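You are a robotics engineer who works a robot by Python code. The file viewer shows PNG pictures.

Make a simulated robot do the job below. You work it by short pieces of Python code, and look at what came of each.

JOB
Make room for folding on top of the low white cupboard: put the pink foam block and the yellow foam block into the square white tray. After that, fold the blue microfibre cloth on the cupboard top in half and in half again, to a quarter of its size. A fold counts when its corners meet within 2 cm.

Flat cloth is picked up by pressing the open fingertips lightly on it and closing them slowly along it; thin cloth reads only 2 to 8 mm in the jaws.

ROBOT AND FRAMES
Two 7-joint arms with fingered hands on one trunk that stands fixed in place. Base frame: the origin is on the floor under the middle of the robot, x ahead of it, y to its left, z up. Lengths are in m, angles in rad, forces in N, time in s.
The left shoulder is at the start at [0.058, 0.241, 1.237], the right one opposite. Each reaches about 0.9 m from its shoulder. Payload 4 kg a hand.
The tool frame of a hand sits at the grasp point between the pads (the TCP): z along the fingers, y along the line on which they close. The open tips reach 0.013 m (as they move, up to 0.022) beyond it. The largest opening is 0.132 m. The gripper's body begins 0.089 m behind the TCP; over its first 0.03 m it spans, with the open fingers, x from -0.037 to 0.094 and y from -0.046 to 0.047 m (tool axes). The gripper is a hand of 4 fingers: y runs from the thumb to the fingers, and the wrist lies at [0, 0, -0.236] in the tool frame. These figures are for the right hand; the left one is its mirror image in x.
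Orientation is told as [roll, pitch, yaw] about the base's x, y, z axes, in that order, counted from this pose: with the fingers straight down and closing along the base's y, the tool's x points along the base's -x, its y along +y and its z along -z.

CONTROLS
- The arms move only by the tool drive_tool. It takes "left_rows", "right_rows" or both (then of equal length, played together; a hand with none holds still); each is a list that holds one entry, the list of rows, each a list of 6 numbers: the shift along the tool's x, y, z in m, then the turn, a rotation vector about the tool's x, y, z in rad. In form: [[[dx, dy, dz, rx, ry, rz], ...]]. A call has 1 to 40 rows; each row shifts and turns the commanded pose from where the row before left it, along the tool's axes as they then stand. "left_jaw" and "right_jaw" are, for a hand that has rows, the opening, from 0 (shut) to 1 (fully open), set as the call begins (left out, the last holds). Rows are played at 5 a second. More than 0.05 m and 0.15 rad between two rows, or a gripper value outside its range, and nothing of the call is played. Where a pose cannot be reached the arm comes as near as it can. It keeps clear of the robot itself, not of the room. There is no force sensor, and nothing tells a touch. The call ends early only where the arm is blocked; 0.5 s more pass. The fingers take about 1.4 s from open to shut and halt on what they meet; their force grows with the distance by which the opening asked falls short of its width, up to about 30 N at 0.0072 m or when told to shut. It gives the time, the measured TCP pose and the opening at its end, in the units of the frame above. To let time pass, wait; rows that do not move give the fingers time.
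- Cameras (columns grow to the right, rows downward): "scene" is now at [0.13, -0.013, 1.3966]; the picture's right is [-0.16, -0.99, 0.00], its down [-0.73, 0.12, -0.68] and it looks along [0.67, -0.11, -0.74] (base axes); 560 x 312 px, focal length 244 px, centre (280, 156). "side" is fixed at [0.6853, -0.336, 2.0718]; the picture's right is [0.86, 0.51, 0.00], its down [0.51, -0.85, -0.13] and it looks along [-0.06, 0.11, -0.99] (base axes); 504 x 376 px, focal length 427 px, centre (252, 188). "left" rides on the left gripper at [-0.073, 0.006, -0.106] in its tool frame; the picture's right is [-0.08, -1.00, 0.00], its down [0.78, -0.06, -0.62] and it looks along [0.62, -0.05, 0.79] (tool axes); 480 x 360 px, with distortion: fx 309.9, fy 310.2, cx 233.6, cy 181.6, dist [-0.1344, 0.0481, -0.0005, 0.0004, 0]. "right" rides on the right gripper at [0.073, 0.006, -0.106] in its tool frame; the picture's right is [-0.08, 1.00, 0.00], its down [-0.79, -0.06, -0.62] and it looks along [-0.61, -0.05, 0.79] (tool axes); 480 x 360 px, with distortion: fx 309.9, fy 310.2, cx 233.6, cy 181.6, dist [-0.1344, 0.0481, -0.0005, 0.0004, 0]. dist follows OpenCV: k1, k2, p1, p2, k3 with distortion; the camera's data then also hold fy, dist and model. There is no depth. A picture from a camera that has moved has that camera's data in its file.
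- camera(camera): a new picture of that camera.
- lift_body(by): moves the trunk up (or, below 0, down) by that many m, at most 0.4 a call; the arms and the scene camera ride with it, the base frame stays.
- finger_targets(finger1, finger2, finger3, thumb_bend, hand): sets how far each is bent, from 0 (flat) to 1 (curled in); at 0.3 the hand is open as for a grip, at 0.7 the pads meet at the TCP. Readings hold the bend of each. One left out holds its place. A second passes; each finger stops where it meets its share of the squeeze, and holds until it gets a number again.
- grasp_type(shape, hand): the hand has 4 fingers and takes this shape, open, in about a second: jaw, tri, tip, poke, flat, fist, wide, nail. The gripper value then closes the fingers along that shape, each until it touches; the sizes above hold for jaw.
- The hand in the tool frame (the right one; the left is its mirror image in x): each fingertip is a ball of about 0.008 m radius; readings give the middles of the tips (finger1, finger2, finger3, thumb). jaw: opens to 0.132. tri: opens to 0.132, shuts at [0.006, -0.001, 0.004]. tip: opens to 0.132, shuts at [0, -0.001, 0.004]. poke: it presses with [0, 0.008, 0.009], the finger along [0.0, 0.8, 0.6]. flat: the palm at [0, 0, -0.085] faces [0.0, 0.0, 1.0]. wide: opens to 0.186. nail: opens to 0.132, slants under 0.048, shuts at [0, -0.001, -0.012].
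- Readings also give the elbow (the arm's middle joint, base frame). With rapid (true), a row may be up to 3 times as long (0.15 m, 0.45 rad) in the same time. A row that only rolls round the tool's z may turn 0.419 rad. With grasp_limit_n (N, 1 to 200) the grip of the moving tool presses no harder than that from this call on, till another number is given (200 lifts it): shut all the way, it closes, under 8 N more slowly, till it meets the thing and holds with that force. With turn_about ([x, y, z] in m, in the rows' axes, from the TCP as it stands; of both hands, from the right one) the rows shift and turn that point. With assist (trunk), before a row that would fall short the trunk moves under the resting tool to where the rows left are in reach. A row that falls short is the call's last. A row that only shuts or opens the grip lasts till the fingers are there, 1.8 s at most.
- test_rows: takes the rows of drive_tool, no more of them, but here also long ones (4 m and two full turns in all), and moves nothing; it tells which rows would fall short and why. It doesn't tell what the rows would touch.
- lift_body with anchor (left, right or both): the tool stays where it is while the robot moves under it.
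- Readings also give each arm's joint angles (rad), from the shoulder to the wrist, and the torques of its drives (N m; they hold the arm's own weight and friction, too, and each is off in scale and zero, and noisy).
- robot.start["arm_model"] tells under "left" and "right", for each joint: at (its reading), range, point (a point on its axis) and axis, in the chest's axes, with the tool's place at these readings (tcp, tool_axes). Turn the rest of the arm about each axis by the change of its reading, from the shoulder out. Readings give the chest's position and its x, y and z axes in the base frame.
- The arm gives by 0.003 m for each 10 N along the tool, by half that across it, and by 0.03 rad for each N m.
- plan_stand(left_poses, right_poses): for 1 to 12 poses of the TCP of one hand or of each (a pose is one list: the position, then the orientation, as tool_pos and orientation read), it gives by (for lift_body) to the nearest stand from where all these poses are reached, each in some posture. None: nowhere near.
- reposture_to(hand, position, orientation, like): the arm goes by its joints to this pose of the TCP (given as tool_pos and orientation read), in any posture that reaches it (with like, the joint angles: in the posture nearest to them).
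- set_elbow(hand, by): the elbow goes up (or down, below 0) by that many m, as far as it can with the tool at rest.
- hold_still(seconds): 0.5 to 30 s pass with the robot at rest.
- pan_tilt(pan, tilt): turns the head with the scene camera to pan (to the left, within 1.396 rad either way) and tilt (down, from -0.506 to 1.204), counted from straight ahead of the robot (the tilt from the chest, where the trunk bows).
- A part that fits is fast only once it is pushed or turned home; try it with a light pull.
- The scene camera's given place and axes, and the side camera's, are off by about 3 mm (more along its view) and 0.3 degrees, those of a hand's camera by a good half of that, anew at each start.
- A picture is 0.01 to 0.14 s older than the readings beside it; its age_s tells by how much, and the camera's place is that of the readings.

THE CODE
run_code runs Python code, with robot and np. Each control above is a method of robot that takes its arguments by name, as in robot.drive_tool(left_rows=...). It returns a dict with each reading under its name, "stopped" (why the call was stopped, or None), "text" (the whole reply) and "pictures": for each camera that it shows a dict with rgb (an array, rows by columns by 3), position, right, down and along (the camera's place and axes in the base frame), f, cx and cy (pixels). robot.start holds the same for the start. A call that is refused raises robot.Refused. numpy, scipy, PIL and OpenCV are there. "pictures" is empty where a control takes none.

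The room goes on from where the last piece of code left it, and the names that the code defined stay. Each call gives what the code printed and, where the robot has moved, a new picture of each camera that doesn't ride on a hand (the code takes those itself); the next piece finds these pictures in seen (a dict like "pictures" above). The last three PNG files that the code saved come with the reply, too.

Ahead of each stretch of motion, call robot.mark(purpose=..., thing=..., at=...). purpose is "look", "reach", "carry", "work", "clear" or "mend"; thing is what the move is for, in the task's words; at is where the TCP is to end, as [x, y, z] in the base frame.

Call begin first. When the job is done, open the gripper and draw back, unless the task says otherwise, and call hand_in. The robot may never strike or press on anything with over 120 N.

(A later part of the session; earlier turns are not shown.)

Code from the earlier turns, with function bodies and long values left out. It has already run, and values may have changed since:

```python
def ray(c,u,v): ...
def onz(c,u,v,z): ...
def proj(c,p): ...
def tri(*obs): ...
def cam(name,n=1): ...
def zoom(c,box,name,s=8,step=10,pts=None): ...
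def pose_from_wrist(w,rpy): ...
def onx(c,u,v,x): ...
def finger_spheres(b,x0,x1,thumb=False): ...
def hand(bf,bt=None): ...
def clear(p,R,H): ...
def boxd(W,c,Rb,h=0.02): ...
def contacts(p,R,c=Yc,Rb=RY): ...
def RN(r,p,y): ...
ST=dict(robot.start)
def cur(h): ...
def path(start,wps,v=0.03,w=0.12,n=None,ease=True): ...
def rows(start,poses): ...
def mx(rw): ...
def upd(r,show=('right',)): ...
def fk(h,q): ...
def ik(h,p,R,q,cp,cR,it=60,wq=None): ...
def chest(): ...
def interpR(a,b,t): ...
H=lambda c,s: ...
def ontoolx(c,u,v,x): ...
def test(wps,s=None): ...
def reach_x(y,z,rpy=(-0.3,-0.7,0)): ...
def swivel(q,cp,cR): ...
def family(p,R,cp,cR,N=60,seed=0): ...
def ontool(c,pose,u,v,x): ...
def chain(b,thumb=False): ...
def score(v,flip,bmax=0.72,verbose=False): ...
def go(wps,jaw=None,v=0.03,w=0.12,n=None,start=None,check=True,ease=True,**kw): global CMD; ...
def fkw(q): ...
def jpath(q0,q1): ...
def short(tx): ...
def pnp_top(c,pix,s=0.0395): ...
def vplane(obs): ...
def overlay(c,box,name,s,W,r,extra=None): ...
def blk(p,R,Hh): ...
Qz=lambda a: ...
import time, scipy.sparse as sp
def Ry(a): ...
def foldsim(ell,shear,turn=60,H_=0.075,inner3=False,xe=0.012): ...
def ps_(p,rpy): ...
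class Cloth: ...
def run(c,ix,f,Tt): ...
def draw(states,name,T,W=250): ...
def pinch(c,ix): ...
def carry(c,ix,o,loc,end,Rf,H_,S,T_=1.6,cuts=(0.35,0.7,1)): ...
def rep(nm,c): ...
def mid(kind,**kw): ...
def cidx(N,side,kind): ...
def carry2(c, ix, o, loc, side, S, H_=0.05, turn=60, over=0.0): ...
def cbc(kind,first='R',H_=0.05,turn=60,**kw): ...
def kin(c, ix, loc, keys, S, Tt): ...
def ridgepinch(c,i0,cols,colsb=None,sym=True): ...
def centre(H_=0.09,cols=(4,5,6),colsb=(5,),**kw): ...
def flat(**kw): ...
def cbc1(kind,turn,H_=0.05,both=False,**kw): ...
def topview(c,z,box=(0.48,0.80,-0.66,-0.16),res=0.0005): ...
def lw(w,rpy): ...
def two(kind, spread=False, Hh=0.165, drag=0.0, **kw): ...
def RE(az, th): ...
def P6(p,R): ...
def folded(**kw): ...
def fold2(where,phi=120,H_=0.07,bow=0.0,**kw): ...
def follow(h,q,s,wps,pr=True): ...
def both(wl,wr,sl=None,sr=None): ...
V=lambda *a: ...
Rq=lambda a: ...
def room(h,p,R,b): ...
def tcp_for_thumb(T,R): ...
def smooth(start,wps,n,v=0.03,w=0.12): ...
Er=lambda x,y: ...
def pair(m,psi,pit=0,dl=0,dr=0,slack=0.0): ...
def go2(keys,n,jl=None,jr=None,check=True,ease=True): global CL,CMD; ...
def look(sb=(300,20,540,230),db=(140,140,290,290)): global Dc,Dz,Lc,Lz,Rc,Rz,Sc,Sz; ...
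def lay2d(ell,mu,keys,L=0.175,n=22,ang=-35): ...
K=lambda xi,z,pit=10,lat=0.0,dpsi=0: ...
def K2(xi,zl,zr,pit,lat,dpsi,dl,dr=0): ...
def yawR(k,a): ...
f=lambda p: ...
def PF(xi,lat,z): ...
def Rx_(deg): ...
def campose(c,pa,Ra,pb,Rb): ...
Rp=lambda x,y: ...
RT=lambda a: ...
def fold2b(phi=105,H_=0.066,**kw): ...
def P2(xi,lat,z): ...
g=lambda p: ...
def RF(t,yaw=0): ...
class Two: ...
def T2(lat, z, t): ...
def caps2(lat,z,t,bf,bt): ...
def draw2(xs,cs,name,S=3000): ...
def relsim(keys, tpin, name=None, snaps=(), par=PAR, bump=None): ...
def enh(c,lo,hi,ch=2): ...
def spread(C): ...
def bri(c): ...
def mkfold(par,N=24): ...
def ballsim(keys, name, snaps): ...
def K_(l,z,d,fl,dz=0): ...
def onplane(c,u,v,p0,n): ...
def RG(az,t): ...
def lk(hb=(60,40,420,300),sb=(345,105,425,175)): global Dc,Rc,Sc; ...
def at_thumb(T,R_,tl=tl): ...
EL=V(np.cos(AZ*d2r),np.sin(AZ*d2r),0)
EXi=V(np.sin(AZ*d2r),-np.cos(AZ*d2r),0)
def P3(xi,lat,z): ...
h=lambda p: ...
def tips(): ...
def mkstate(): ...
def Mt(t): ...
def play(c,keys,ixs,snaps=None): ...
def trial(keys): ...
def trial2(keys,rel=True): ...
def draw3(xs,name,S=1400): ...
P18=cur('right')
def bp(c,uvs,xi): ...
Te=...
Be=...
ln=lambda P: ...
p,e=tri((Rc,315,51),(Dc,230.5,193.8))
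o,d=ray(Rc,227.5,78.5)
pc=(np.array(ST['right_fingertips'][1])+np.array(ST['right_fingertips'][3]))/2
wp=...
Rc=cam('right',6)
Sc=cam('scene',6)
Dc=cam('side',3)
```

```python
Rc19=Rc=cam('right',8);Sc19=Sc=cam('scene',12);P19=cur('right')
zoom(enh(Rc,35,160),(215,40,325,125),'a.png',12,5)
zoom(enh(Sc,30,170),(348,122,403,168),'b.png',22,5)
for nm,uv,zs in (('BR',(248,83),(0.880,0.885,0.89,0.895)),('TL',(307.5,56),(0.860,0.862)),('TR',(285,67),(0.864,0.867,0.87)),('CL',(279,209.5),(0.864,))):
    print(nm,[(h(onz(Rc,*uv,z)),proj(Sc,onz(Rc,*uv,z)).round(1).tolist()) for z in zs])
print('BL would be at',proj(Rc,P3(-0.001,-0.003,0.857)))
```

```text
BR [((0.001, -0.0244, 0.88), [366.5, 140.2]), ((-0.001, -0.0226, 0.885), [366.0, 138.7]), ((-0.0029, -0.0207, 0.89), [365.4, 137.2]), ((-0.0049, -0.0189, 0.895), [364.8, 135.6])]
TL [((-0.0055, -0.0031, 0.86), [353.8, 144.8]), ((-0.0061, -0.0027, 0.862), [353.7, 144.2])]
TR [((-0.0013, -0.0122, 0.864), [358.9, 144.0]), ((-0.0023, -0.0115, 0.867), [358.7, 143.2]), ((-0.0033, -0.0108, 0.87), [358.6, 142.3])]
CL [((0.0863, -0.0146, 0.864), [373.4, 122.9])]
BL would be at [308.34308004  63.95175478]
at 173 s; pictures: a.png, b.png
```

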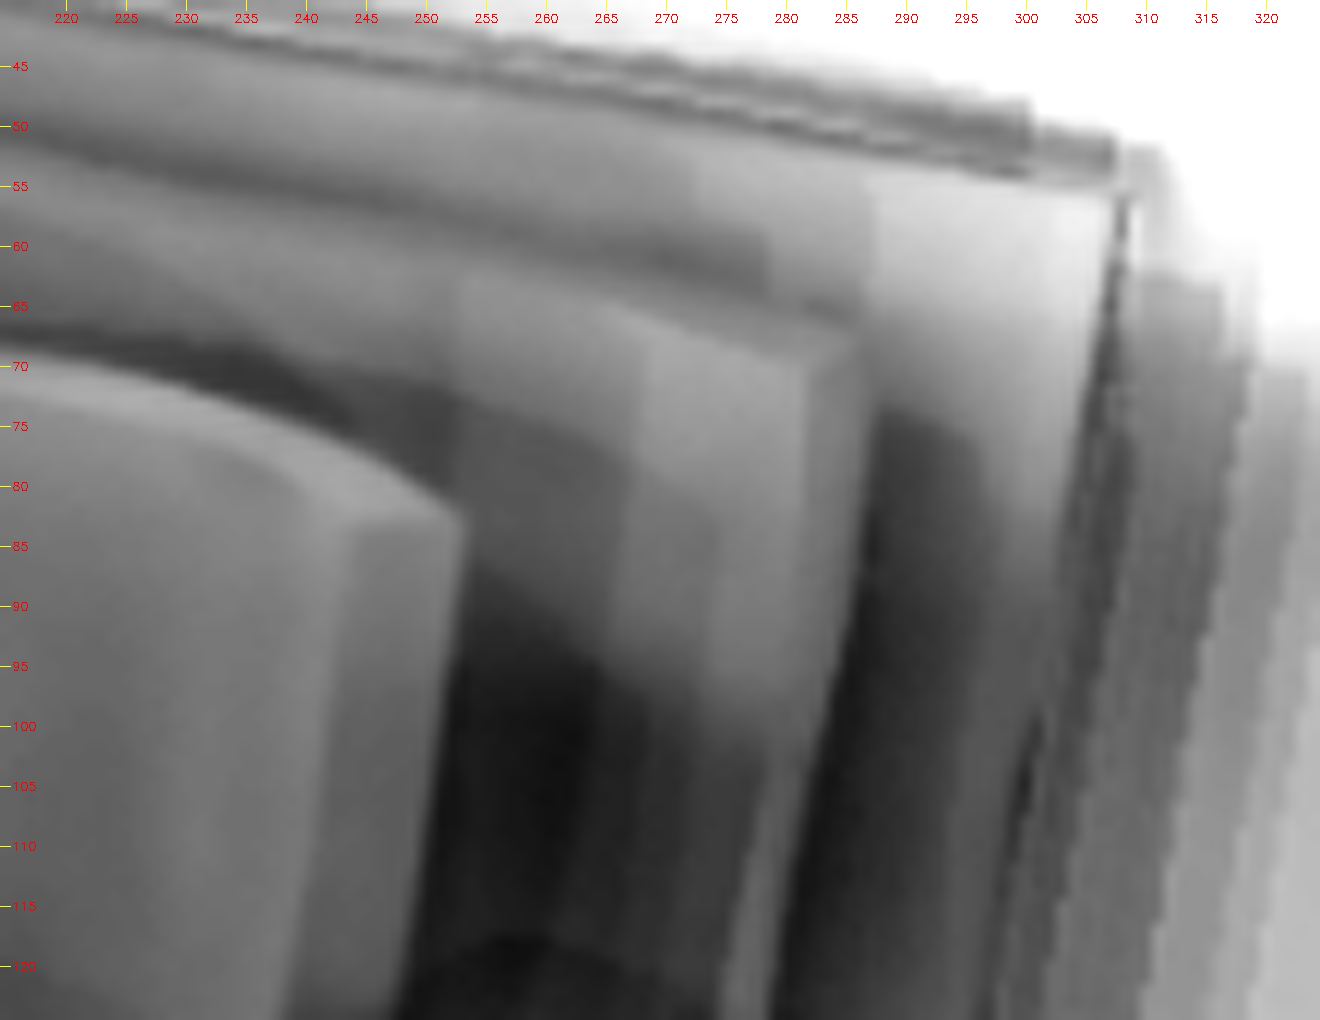

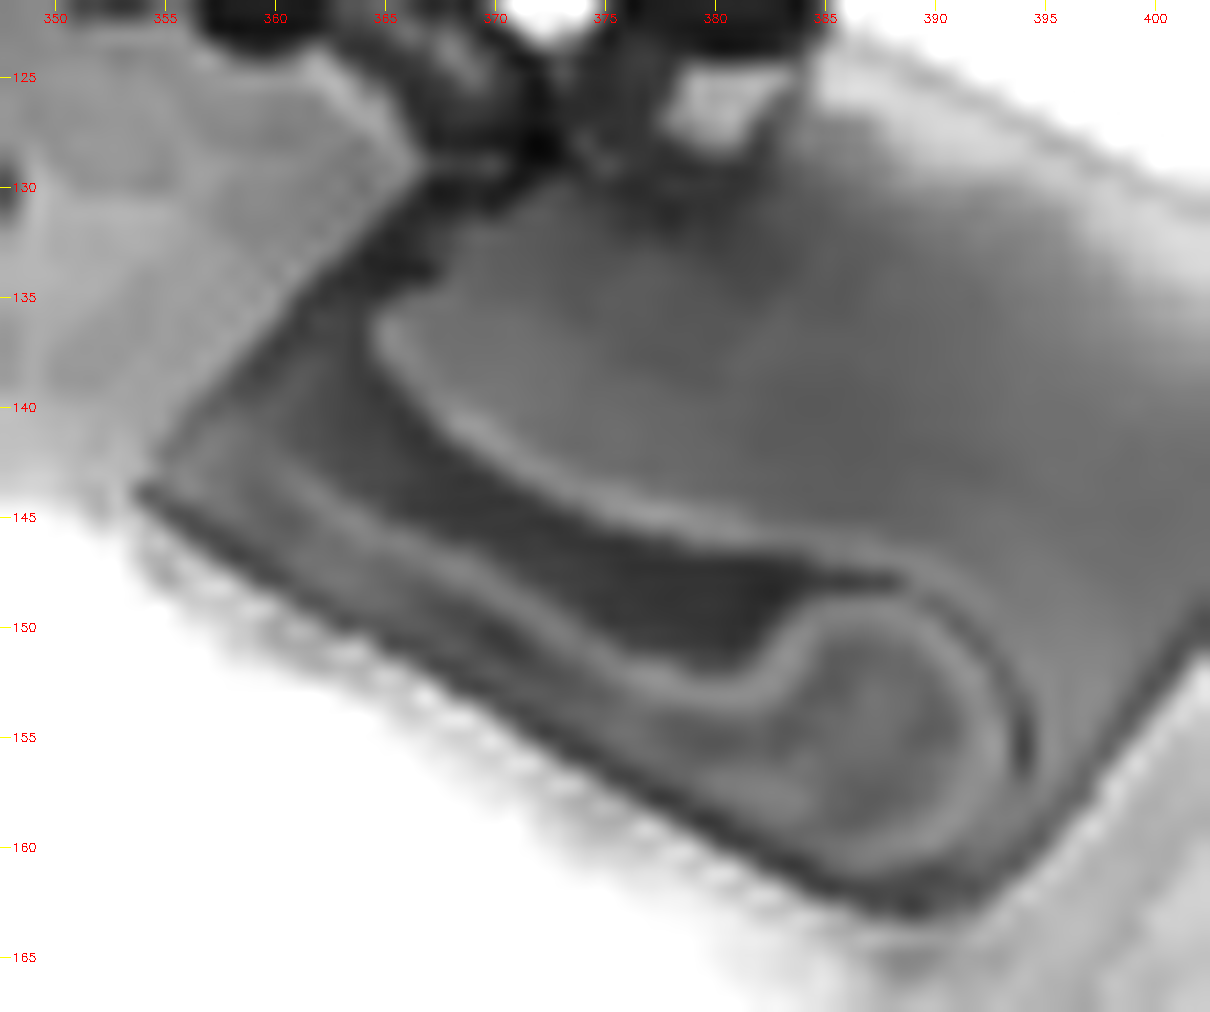

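```python
s=cur('right');E7=(s[0]+EL*0.012-EXi*0.0005,s[1])
robot.mark(purpose='work',thing='blue microfibre cloth',at=[float(a) for a in E7[0]])
r=go([E7],n=3,ease=False,start=s)
print(tips(),ST['right_fingertips'])
Rc20=Rc=cam('right',6);Sc20=Sc=cam('scene',8);P20=cur('right')
zoom(bri(Rc),(60,20,420,300),'a.png',4,20);zoom(enh(Sc,30,170),(348,122,403,168),'b.png',22,5);zoom(enh(Rc,35,160),(215,40,325,125),'c.png',10,5)
```

```text
t 174.5 stopped None
right [0.6146, -0.2641, 0.9036] [-21.1  -0.2 -43.3] gap 0.0526 bend [0.42, 0.7, 0.42, 0.69] 
  q [2.613, 0.276, 0.487, 1.445, -0.764, -1.372, -0.269] elbow [0.4143, -0.3196, 1.2735] 
  tq [16.47, -0.7, 2.37, -5.04, 0.0, -0.33, -0.12]
rows (3, np.float64(0.004), np.float64(0.0)) err [ 0.0002 -0.0022 -0.0003] [ 0. -0.  0.] ["right joints allow a turn about the tool's z of: [3.491, -2.967]"]
[(0.0042, 0.0368, 0.8782), (0.0268, -0.0056, 0.8956), (0.051, 0.0367, 0.8789), (0.0275, -0.0209, 0.9046)] [[0.0233, 0.0542, 0.0062], [0.0004, 0.0085, 0.0053], [-0.0235, 0.0541, 0.0056], [-0.0004, -0.009, 0.0024]]
at 176 s; pictures: scene, side, a.png, b.png, c.png
```

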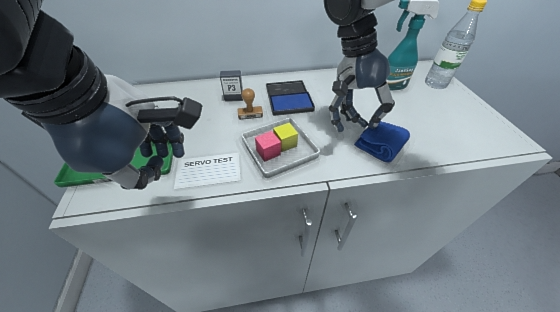

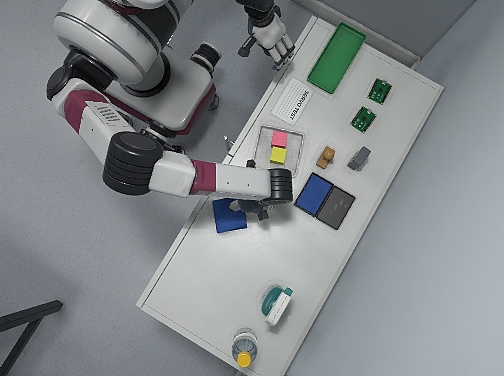

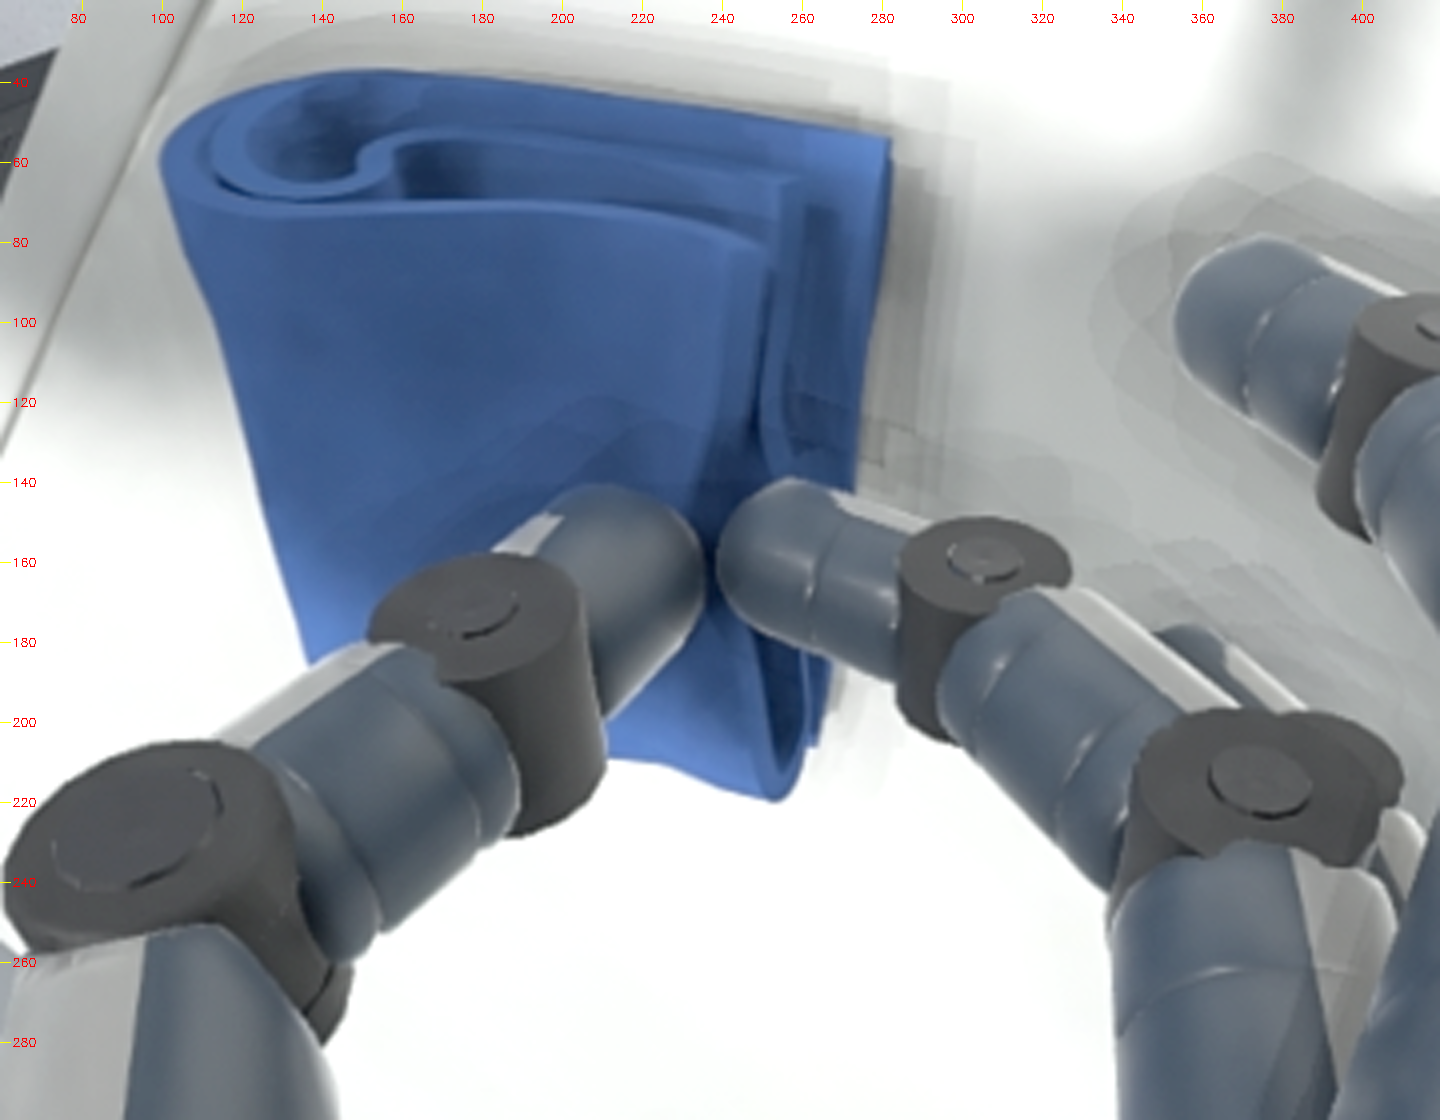

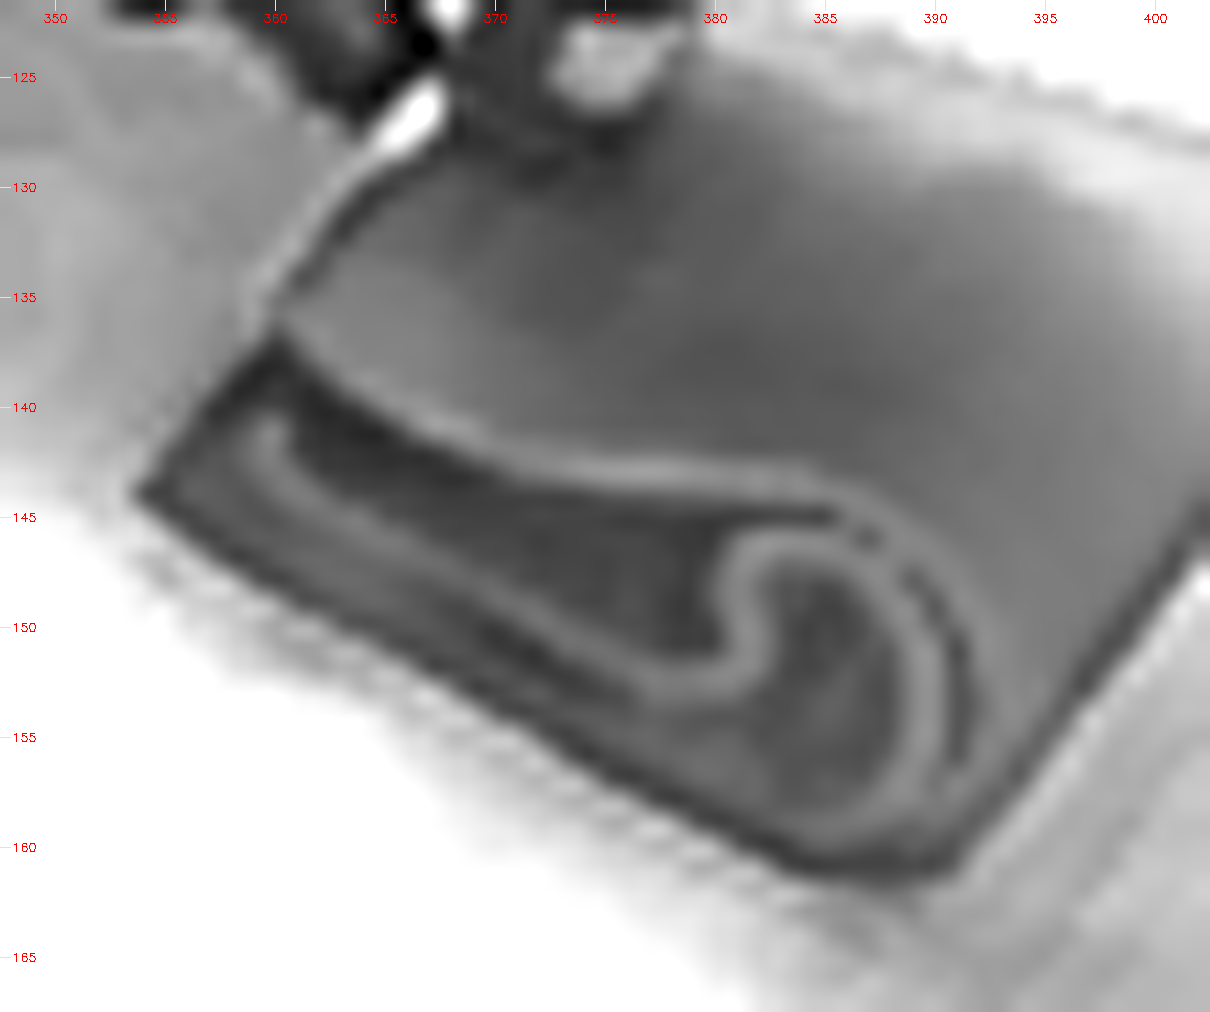

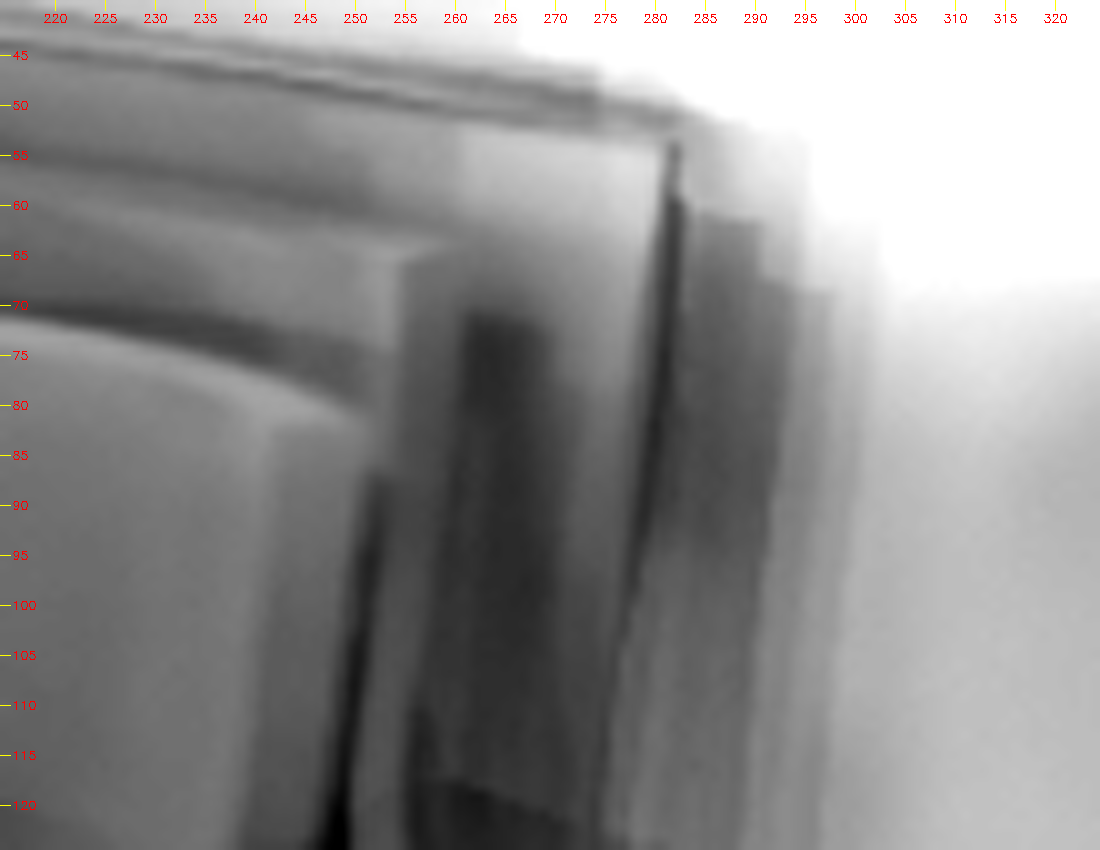

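```python
print('TL',h(onz(Rc,281.7,53.7,0.862)),'BL',h(onz(Rc,282.7,59.5,0.857)),'TR',h(onz(Rc,257,64.5,0.870)),'BR',h(onz(Rc,246,82,0.892)))
for nm,a,b in (('looptop',(135,67),(383,146)),('base',(180,56),(378,152.5)),('BR',(246,82),(360.3,136.5)),('TR',(257,64.5),(359.5,141.5))):
    p,e=tri((Rc,)+a,(Sc,)+b);print(nm,h(p),e)
pc=(np.array(ST['right_fingertips'][1])+np.array(ST['right_fingertips'][3]))/2
E8=at_thumb(P3(0.027,-0.014,0.925),RG(47,30),pc)
robot.mark(purpose='work',thing='blue microfibre cloth',at=[float(a) for a in E8[0]])
r=go([E8],n=3,ease=False,start=cur('right'))
print(tips(),ST['right_fingertips'])
Rc21=Rc=cam('right',6);Sc21=Sc=cam('scene',8);P21=cur('right')
zoom(bri(Rc),(60,10,420,290),'a.png',4,20);zoom(enh(Sc,30,170),(345,108,410,168),'b.png',18,5)
```

```text
TL (-0.0049, -0.0028, 0.862) BL (-0.0008, -0.0035, 0.857) TR (-0.0022, -0.0119, 0.87) BR (-0.0024, -0.0093, 0.892)
looptop (-0.008, -0.0593, 0.8908) [0.0018, 0.0018]
base (-0.0032, -0.0543, 0.8633) [0.0001, 0.0001]
BR (-0.001, -0.0103, 0.8856) [0.0016, 0.0016]
TR (-0.0029, -0.0111, 0.8721) [0.0001, 0.0001]
t 177.3 stopped None
right [0.6151, -0.2622, 0.9286] [-29.9   0.  -43.3] gap 0.0526 bend [0.42, 0.7, 0.42, 0.69] 
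  q [2.58, 0.183, 0.475, 1.306, -0.731, -1.566, -0.314] elbow [0.4283, -0.2907, 1.2642] 
  tq [17.24, 0.47, 1.36, -5.21, -0.12, -0.59, -0.06]
rows (3, np.float64(0.008), np.float64(0.052)) err [0.0008 0.0019 0.0004] [ 0.1 -0.1 -0.3] ["right joints allow a turn about the tool's z of: [3.142, -2.967]"]
[(0.0032, 0.0341, 0.8962), (0.0264, -0.0044, 0.9202), (0.05, 0.0341, 0.8968), (0.0258, -0.0199, 0.9316)] [[0.0233, 0.0542, 0.0062], [-0.0001, 0.009, 0.0045], [-0.0235, 0.0541, 0.0056], [0.0004, -0.0102, 0.0024]]
at 179 s; pictures: scene, side, a.png, b.png
```

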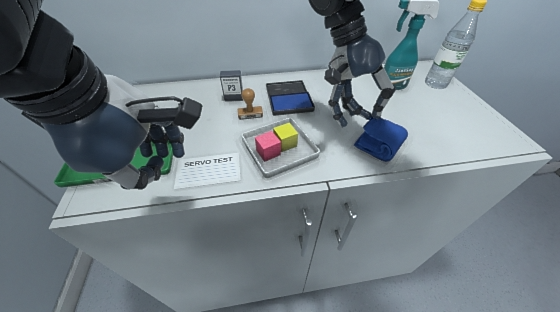

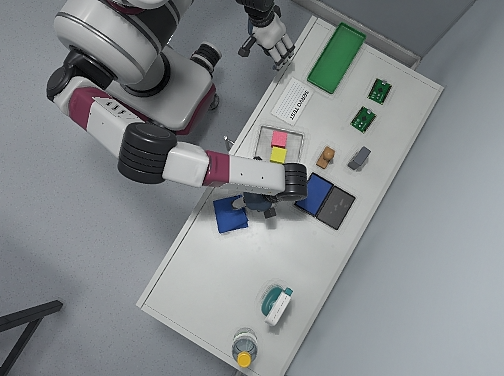

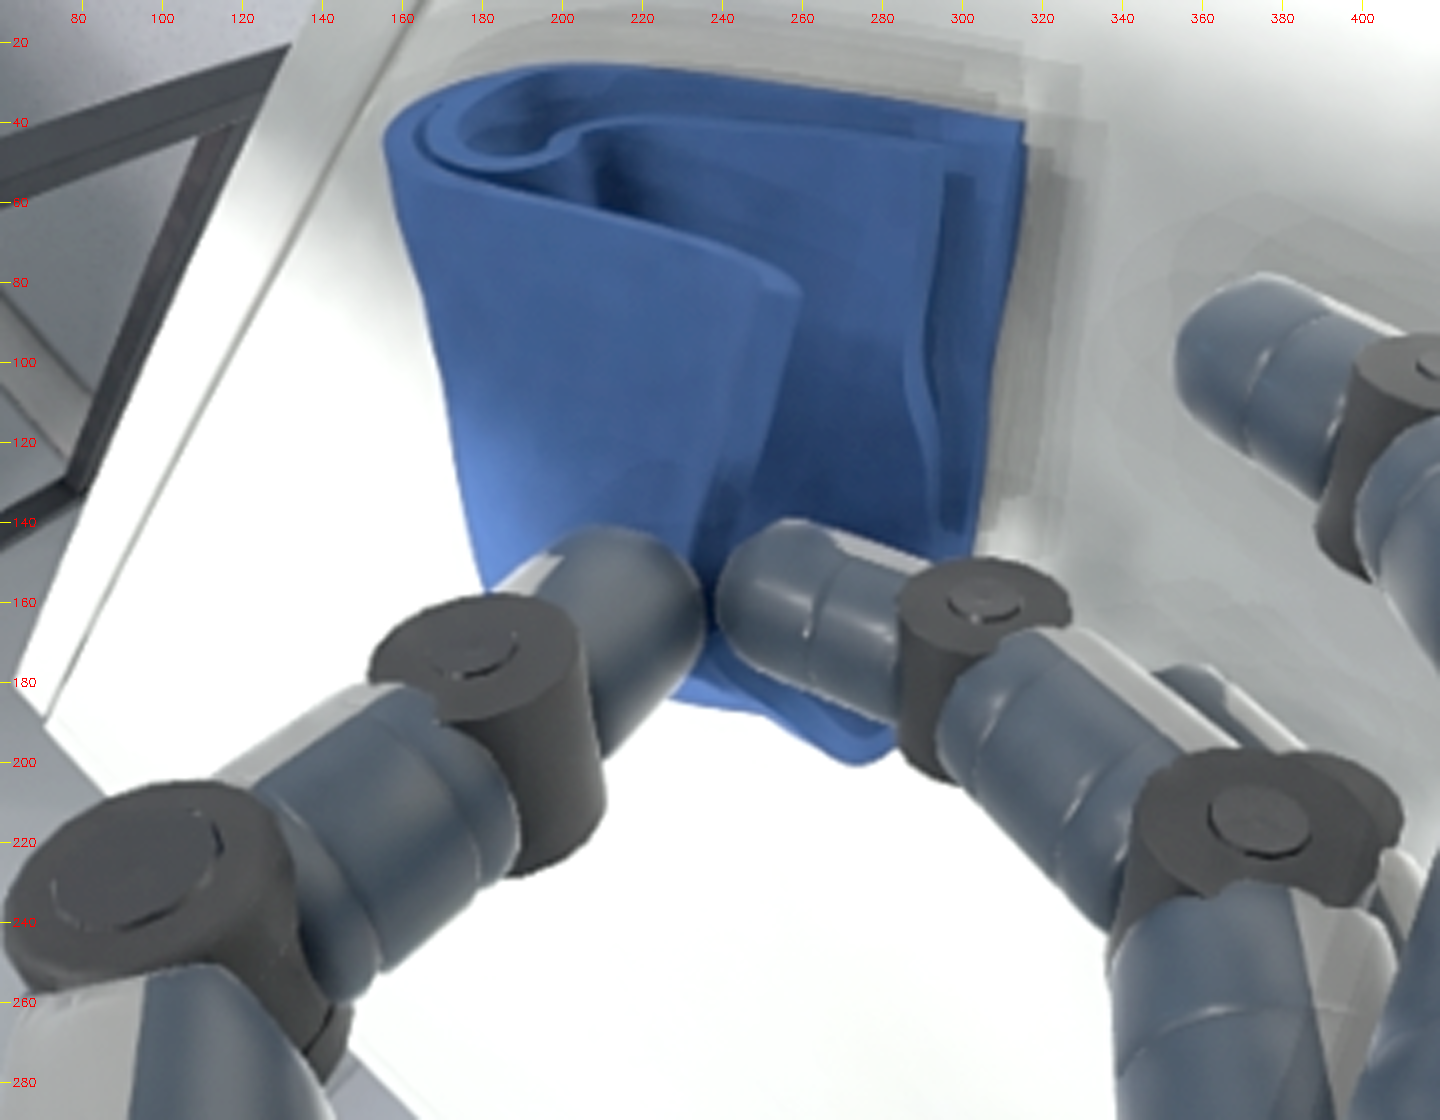

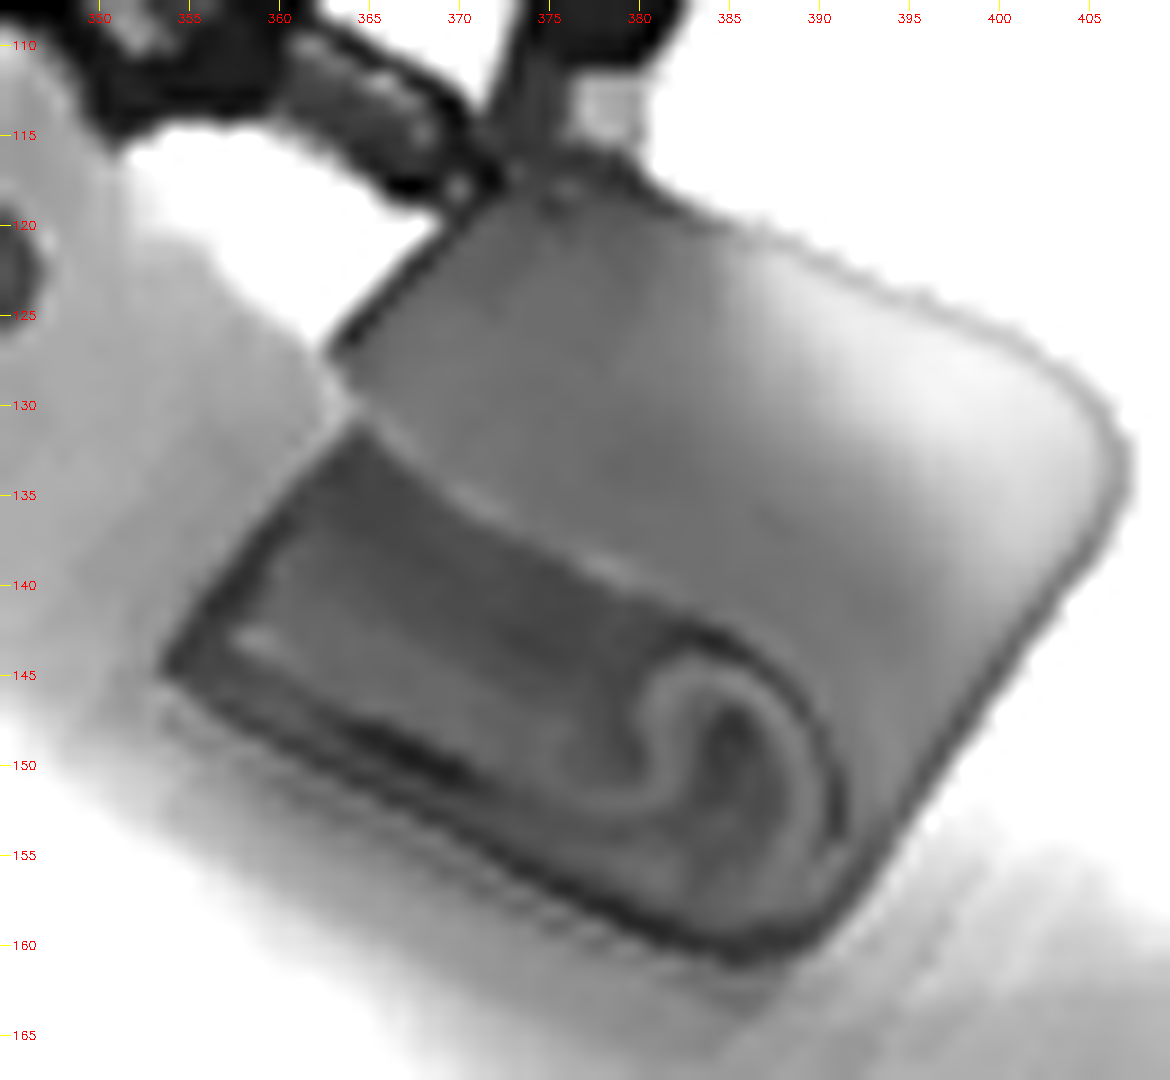

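```python
zoom(enh(Rc,30,150),(255,25,335,155),'a.png',9,5)
print('TL',h(onz(Rc,315,40,0.862)),'BL',h(onz(Rc,316.3,46,0.857)))
for uv in ((293,47),(292,70),(288.5,100),(292,120),(293,140)):
    print(uv,[h(onz(Rc,*uv,z)) for z in (0.867,0.871)])
for uv in ((311,70),(306.5,100),(302,140)): print('low edge',h(onz(Rc,*uv,0.860)))
for nm,a,b in (('TR',(293,47),(357.8,143)),):
    p,e=tri((Rc,)+a,(Sc,)+b);print(nm,h(p),e)
# height of the third layer's edge from the two earlier views
for a,b in (((292,47),(257,64.5)),((288.5,100),(252,122))):
    p,e=tri((Rc,)+a,(Rc20,)+b);print(h(p),e)
```

```text
TL (-0.0077, -0.0007, 0.862) BL (-0.0035, -0.0013, 0.857)
(293, 47) [(-0.0048, -0.0102, 0.867), (-0.0059, -0.0087, 0.871)]
(292, 70) [(0.007, -0.0105, 0.867), (0.0056, -0.009, 0.871)]
(288.5, 100) [(0.024, -0.0122, 0.867), (0.0221, -0.0106, 0.871)]
(292, 120) [(0.0358, -0.0098, 0.867), (0.0336, -0.0083, 0.871)]
(293, 140) [(0.0487, -0.0088, 0.867), (0.0462, -0.0073, 0.871)]
low edge (0.0083, -0.0025, 0.86)
low edge (0.0255, -0.0041, 0.86)
low edge (0.0518, -0.0055, 0.86)
TR (-0.0055, -0.0093, 0.8688) [0.0003, 0.0003]
(-0.0079, -0.006, 0.8836) [0.0018, 0.0018]
(0.0168, -0.0075, 0.8854) [0.0025, 0.0025]
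at 179 s; pictures: a.png
```

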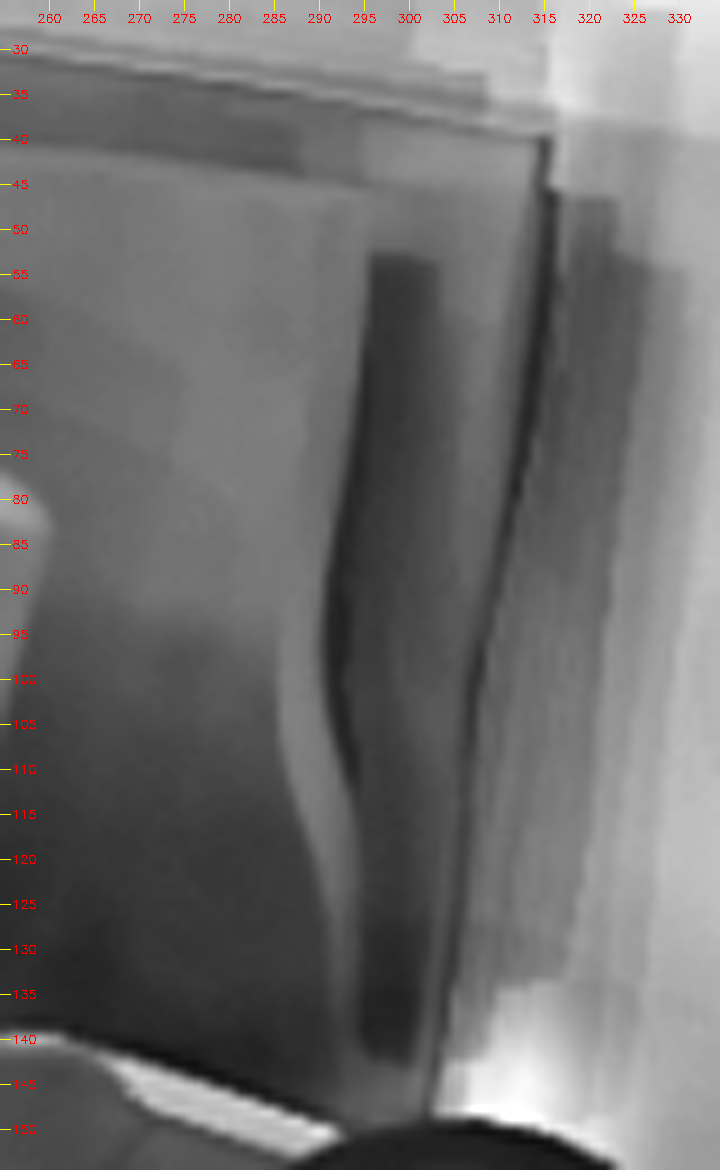

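```python
pc=(np.array(ST['right_fingertips'][1])+np.array(ST['right_fingertips'][3]))/2
wp=[at_thumb(P3(0.026,-0.018,0.905),RG(47,18),pc),at_thumb(P3(0.0255,-0.0235,0.887),RG(47,6),pc)]
robot.mark(purpose='mend',thing='blue microfibre cloth',at=[float(a) for a in wp[-1][0]])
r=go(wp,n=6,start=cur('right'))
r=upd(robot.finger_targets(finger1=0.42,finger2=0.50,finger3=0.42,thumb_bend=0.70,hand='right'))
print(tips(),ST['right_fingertips'])
time.sleep(0.4)
Rc22=Rc=cam('right',6);Sc22=Sc=cam('scene',8);P22=cur('right')
zoom(bri(Rc),(60,20,420,300),'a.png',4,20);zoom(enh(Sc,30,170),(345,115,410,170),'b.png',18,5);zoom(enh(Rc,30,160),(240,50,345,175),'c.png',9,5)
```

```text
t 180.7 stopped None
right [0.6055, -0.2717, 0.8907] [ -6.   -0.1 -42.6] gap 0.0526 bend [0.42, 0.7, 0.42, 0.69] 
  q [2.714, 0.471, 0.471, 1.689, -0.848, -1.086, -0.23] elbow [0.3777, -0.3867, 1.2814] 
  tq [14.66, -2.61, 3.47, -4.6, 0.12, -0.13, -0.11]
rows (6, np.float64(0.01), np.float64(0.099)) err [-0.0006 -0.0007  0.0003] [-0.1 -0.1  0.4] ["right joints allow a turn about the tool's z of: [4.189, -2.967]"]
t 182.0 stopped None
right [0.6057, -0.2717, 0.8907] [ -6.1  -0.1 -42.6] gap 0.053 bend [0.42, 0.59, 0.42, 0.7] 
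  q [2.716, 0.471, 0.471, 1.689, -0.848, -1.087, -0.23] elbow [0.3778, -0.383, 1.282] 
  tq [14.97, -2.37, 3.37, -4.27, 0.06, -0.05, -0.09]
[(0.0022, 0.0298, 0.8788), (0.0259, 0.001, 0.8823), (0.049, 0.0301, 0.8795), (0.0265, -0.0336, 0.8874)] [[0.0233, 0.0542, 0.0062], [-0.0002, 0.025, 0.0058], [-0.0235, 0.0541, 0.0056], [-0.0006, -0.0099, 0.0044]]
at 182 s; pictures: scene, side, a.png, b.png, c.png
```

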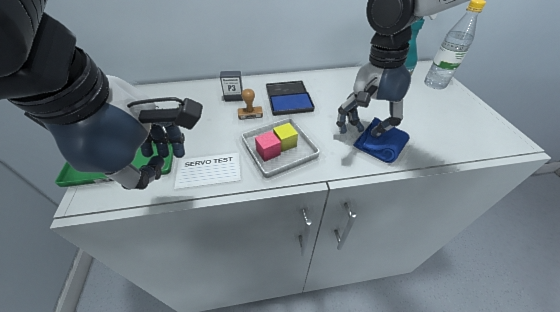

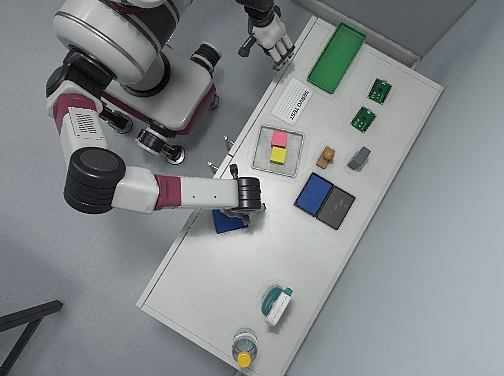

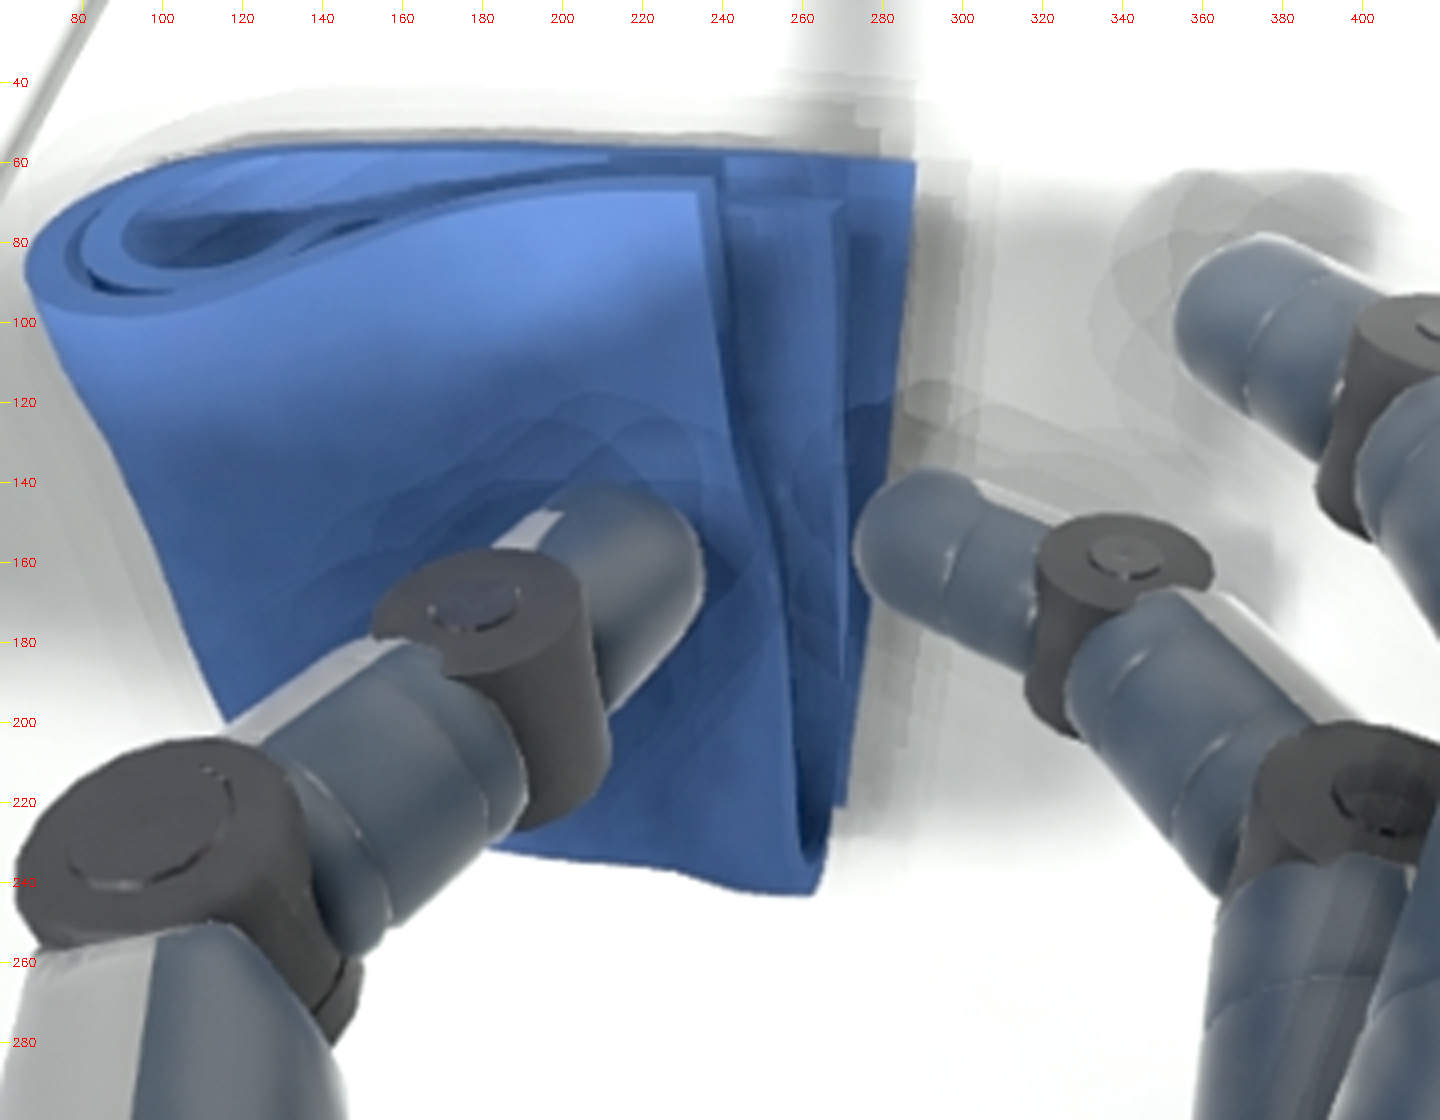

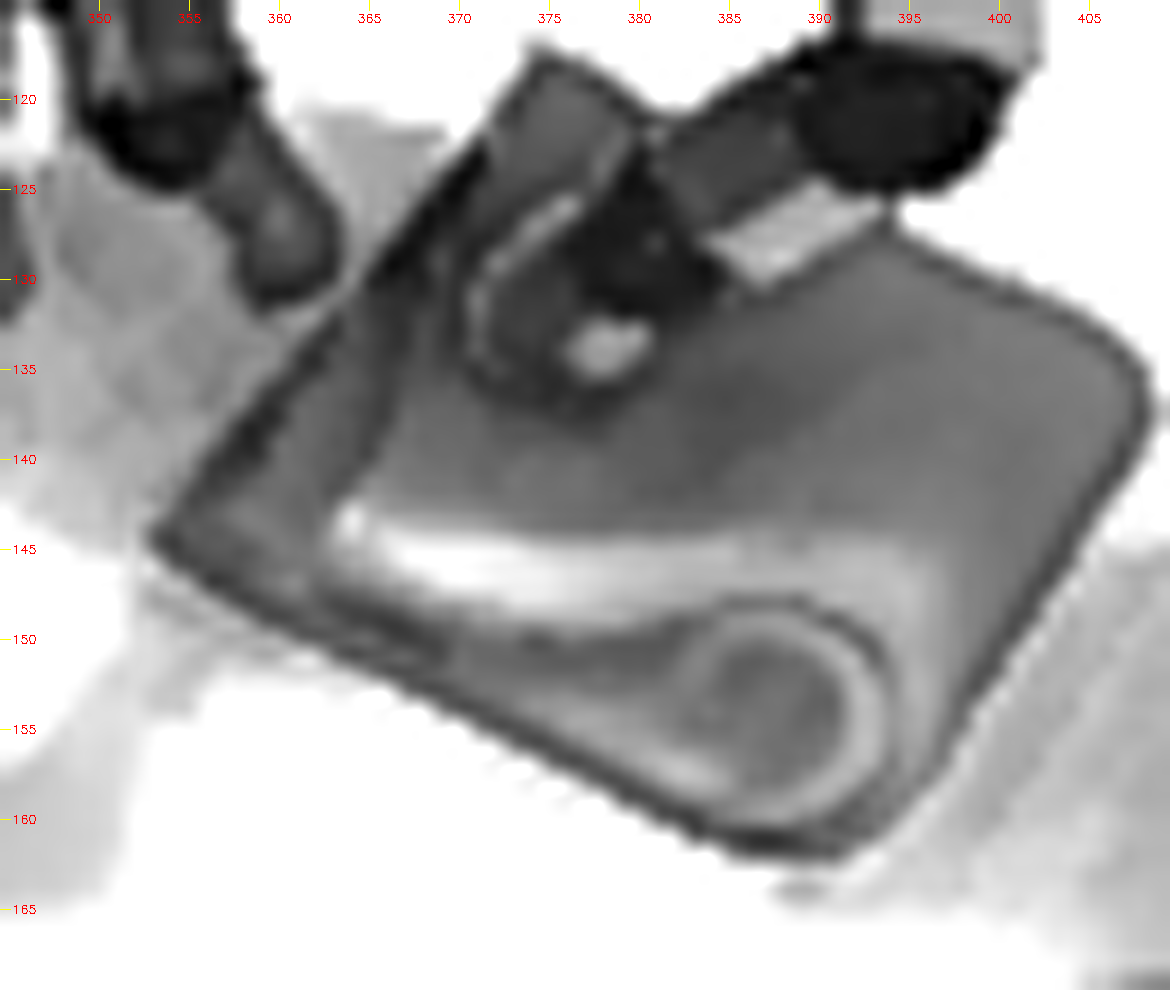

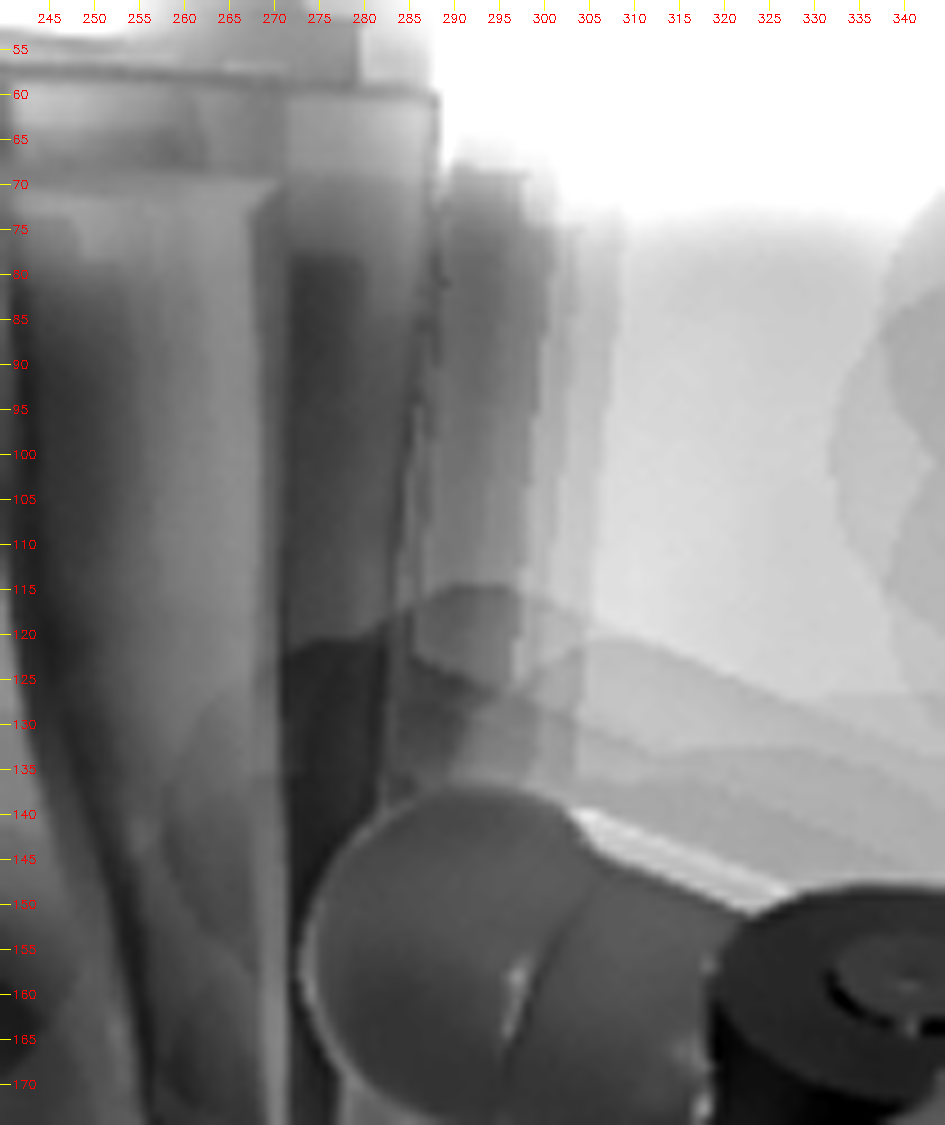

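```python
Rc22=Rc=cam('right',6);Sc22=Sc=cam('scene',8)
zoom(bri(Rc),(60,20,420,300),'a.png',4,20)
for nm,uv,z in (('TL',(288,60),0.862),('TR',(269.3,71),0.868),('BR',(236,65.5),0.872),('T edge',(269.5,130),0.869),('T edge',(270,160),0.869),('B edge',(244,125),0.873),('B edge',(253,160),0.876),('low edge',(283,120),0.860),('CL',(271,221),0.864),('CR',(263,243),0.876)):
    print(nm,h(onz(Rc,*uv,z)),proj(Sc,onz(Rc,*uv,z)).round(1))
for nm,a,b in (('Tlooptop',(103,89),(387,149.3)),('Tapex',(84,78),(393,155)),('Bapex',(70,85),(396,155)),('BR',(236,65.5),(363.3,144)),('CR',(263,243),(374.5,117.3))):
    p,e=tri((Rc,)+a,(Sc,)+b);print(nm,h(p),e)
```

```text
TL (-0.007, -0.0028, 0.862) [353.6 144.5]
TR (-0.0043, -0.0107, 0.868) [358.1 143.2]
BR (-0.0084, -0.0241, 0.872) [363.9 145.4]
T edge (0.0233, -0.0108, 0.869) [362.9 135.7]
T edge (0.0402, -0.0106, 0.869) [365.5 131.5]
B edge (0.0184, -0.0222, 0.873) [367.5 137.6]
B edge (0.0354, -0.0185, 0.876) [369.  131.6]
low edge (0.0227, -0.0044, 0.86) [359.1 137.7]
CL (0.0884, -0.01, 0.864) [371.9 121.8]
CR (0.095, -0.0145, 0.876) [376.1 117. ]
Tlooptop (-0.0103, -0.071, 0.8906) [0.0031, 0.0031]
Tapex (-0.0112, -0.0847, 0.8819) [0.0017, 0.0017]
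Bapex (-0.01, -0.0899, 0.8845) [0.0023, 0.0023]
BR (-0.0102, -0.0229, 0.8771) [0.0006, 0.0006]
CR (0.0866, -0.0134, 0.8814) [0.0015, 0.0015]
at 182 s; pictures: a.png
```

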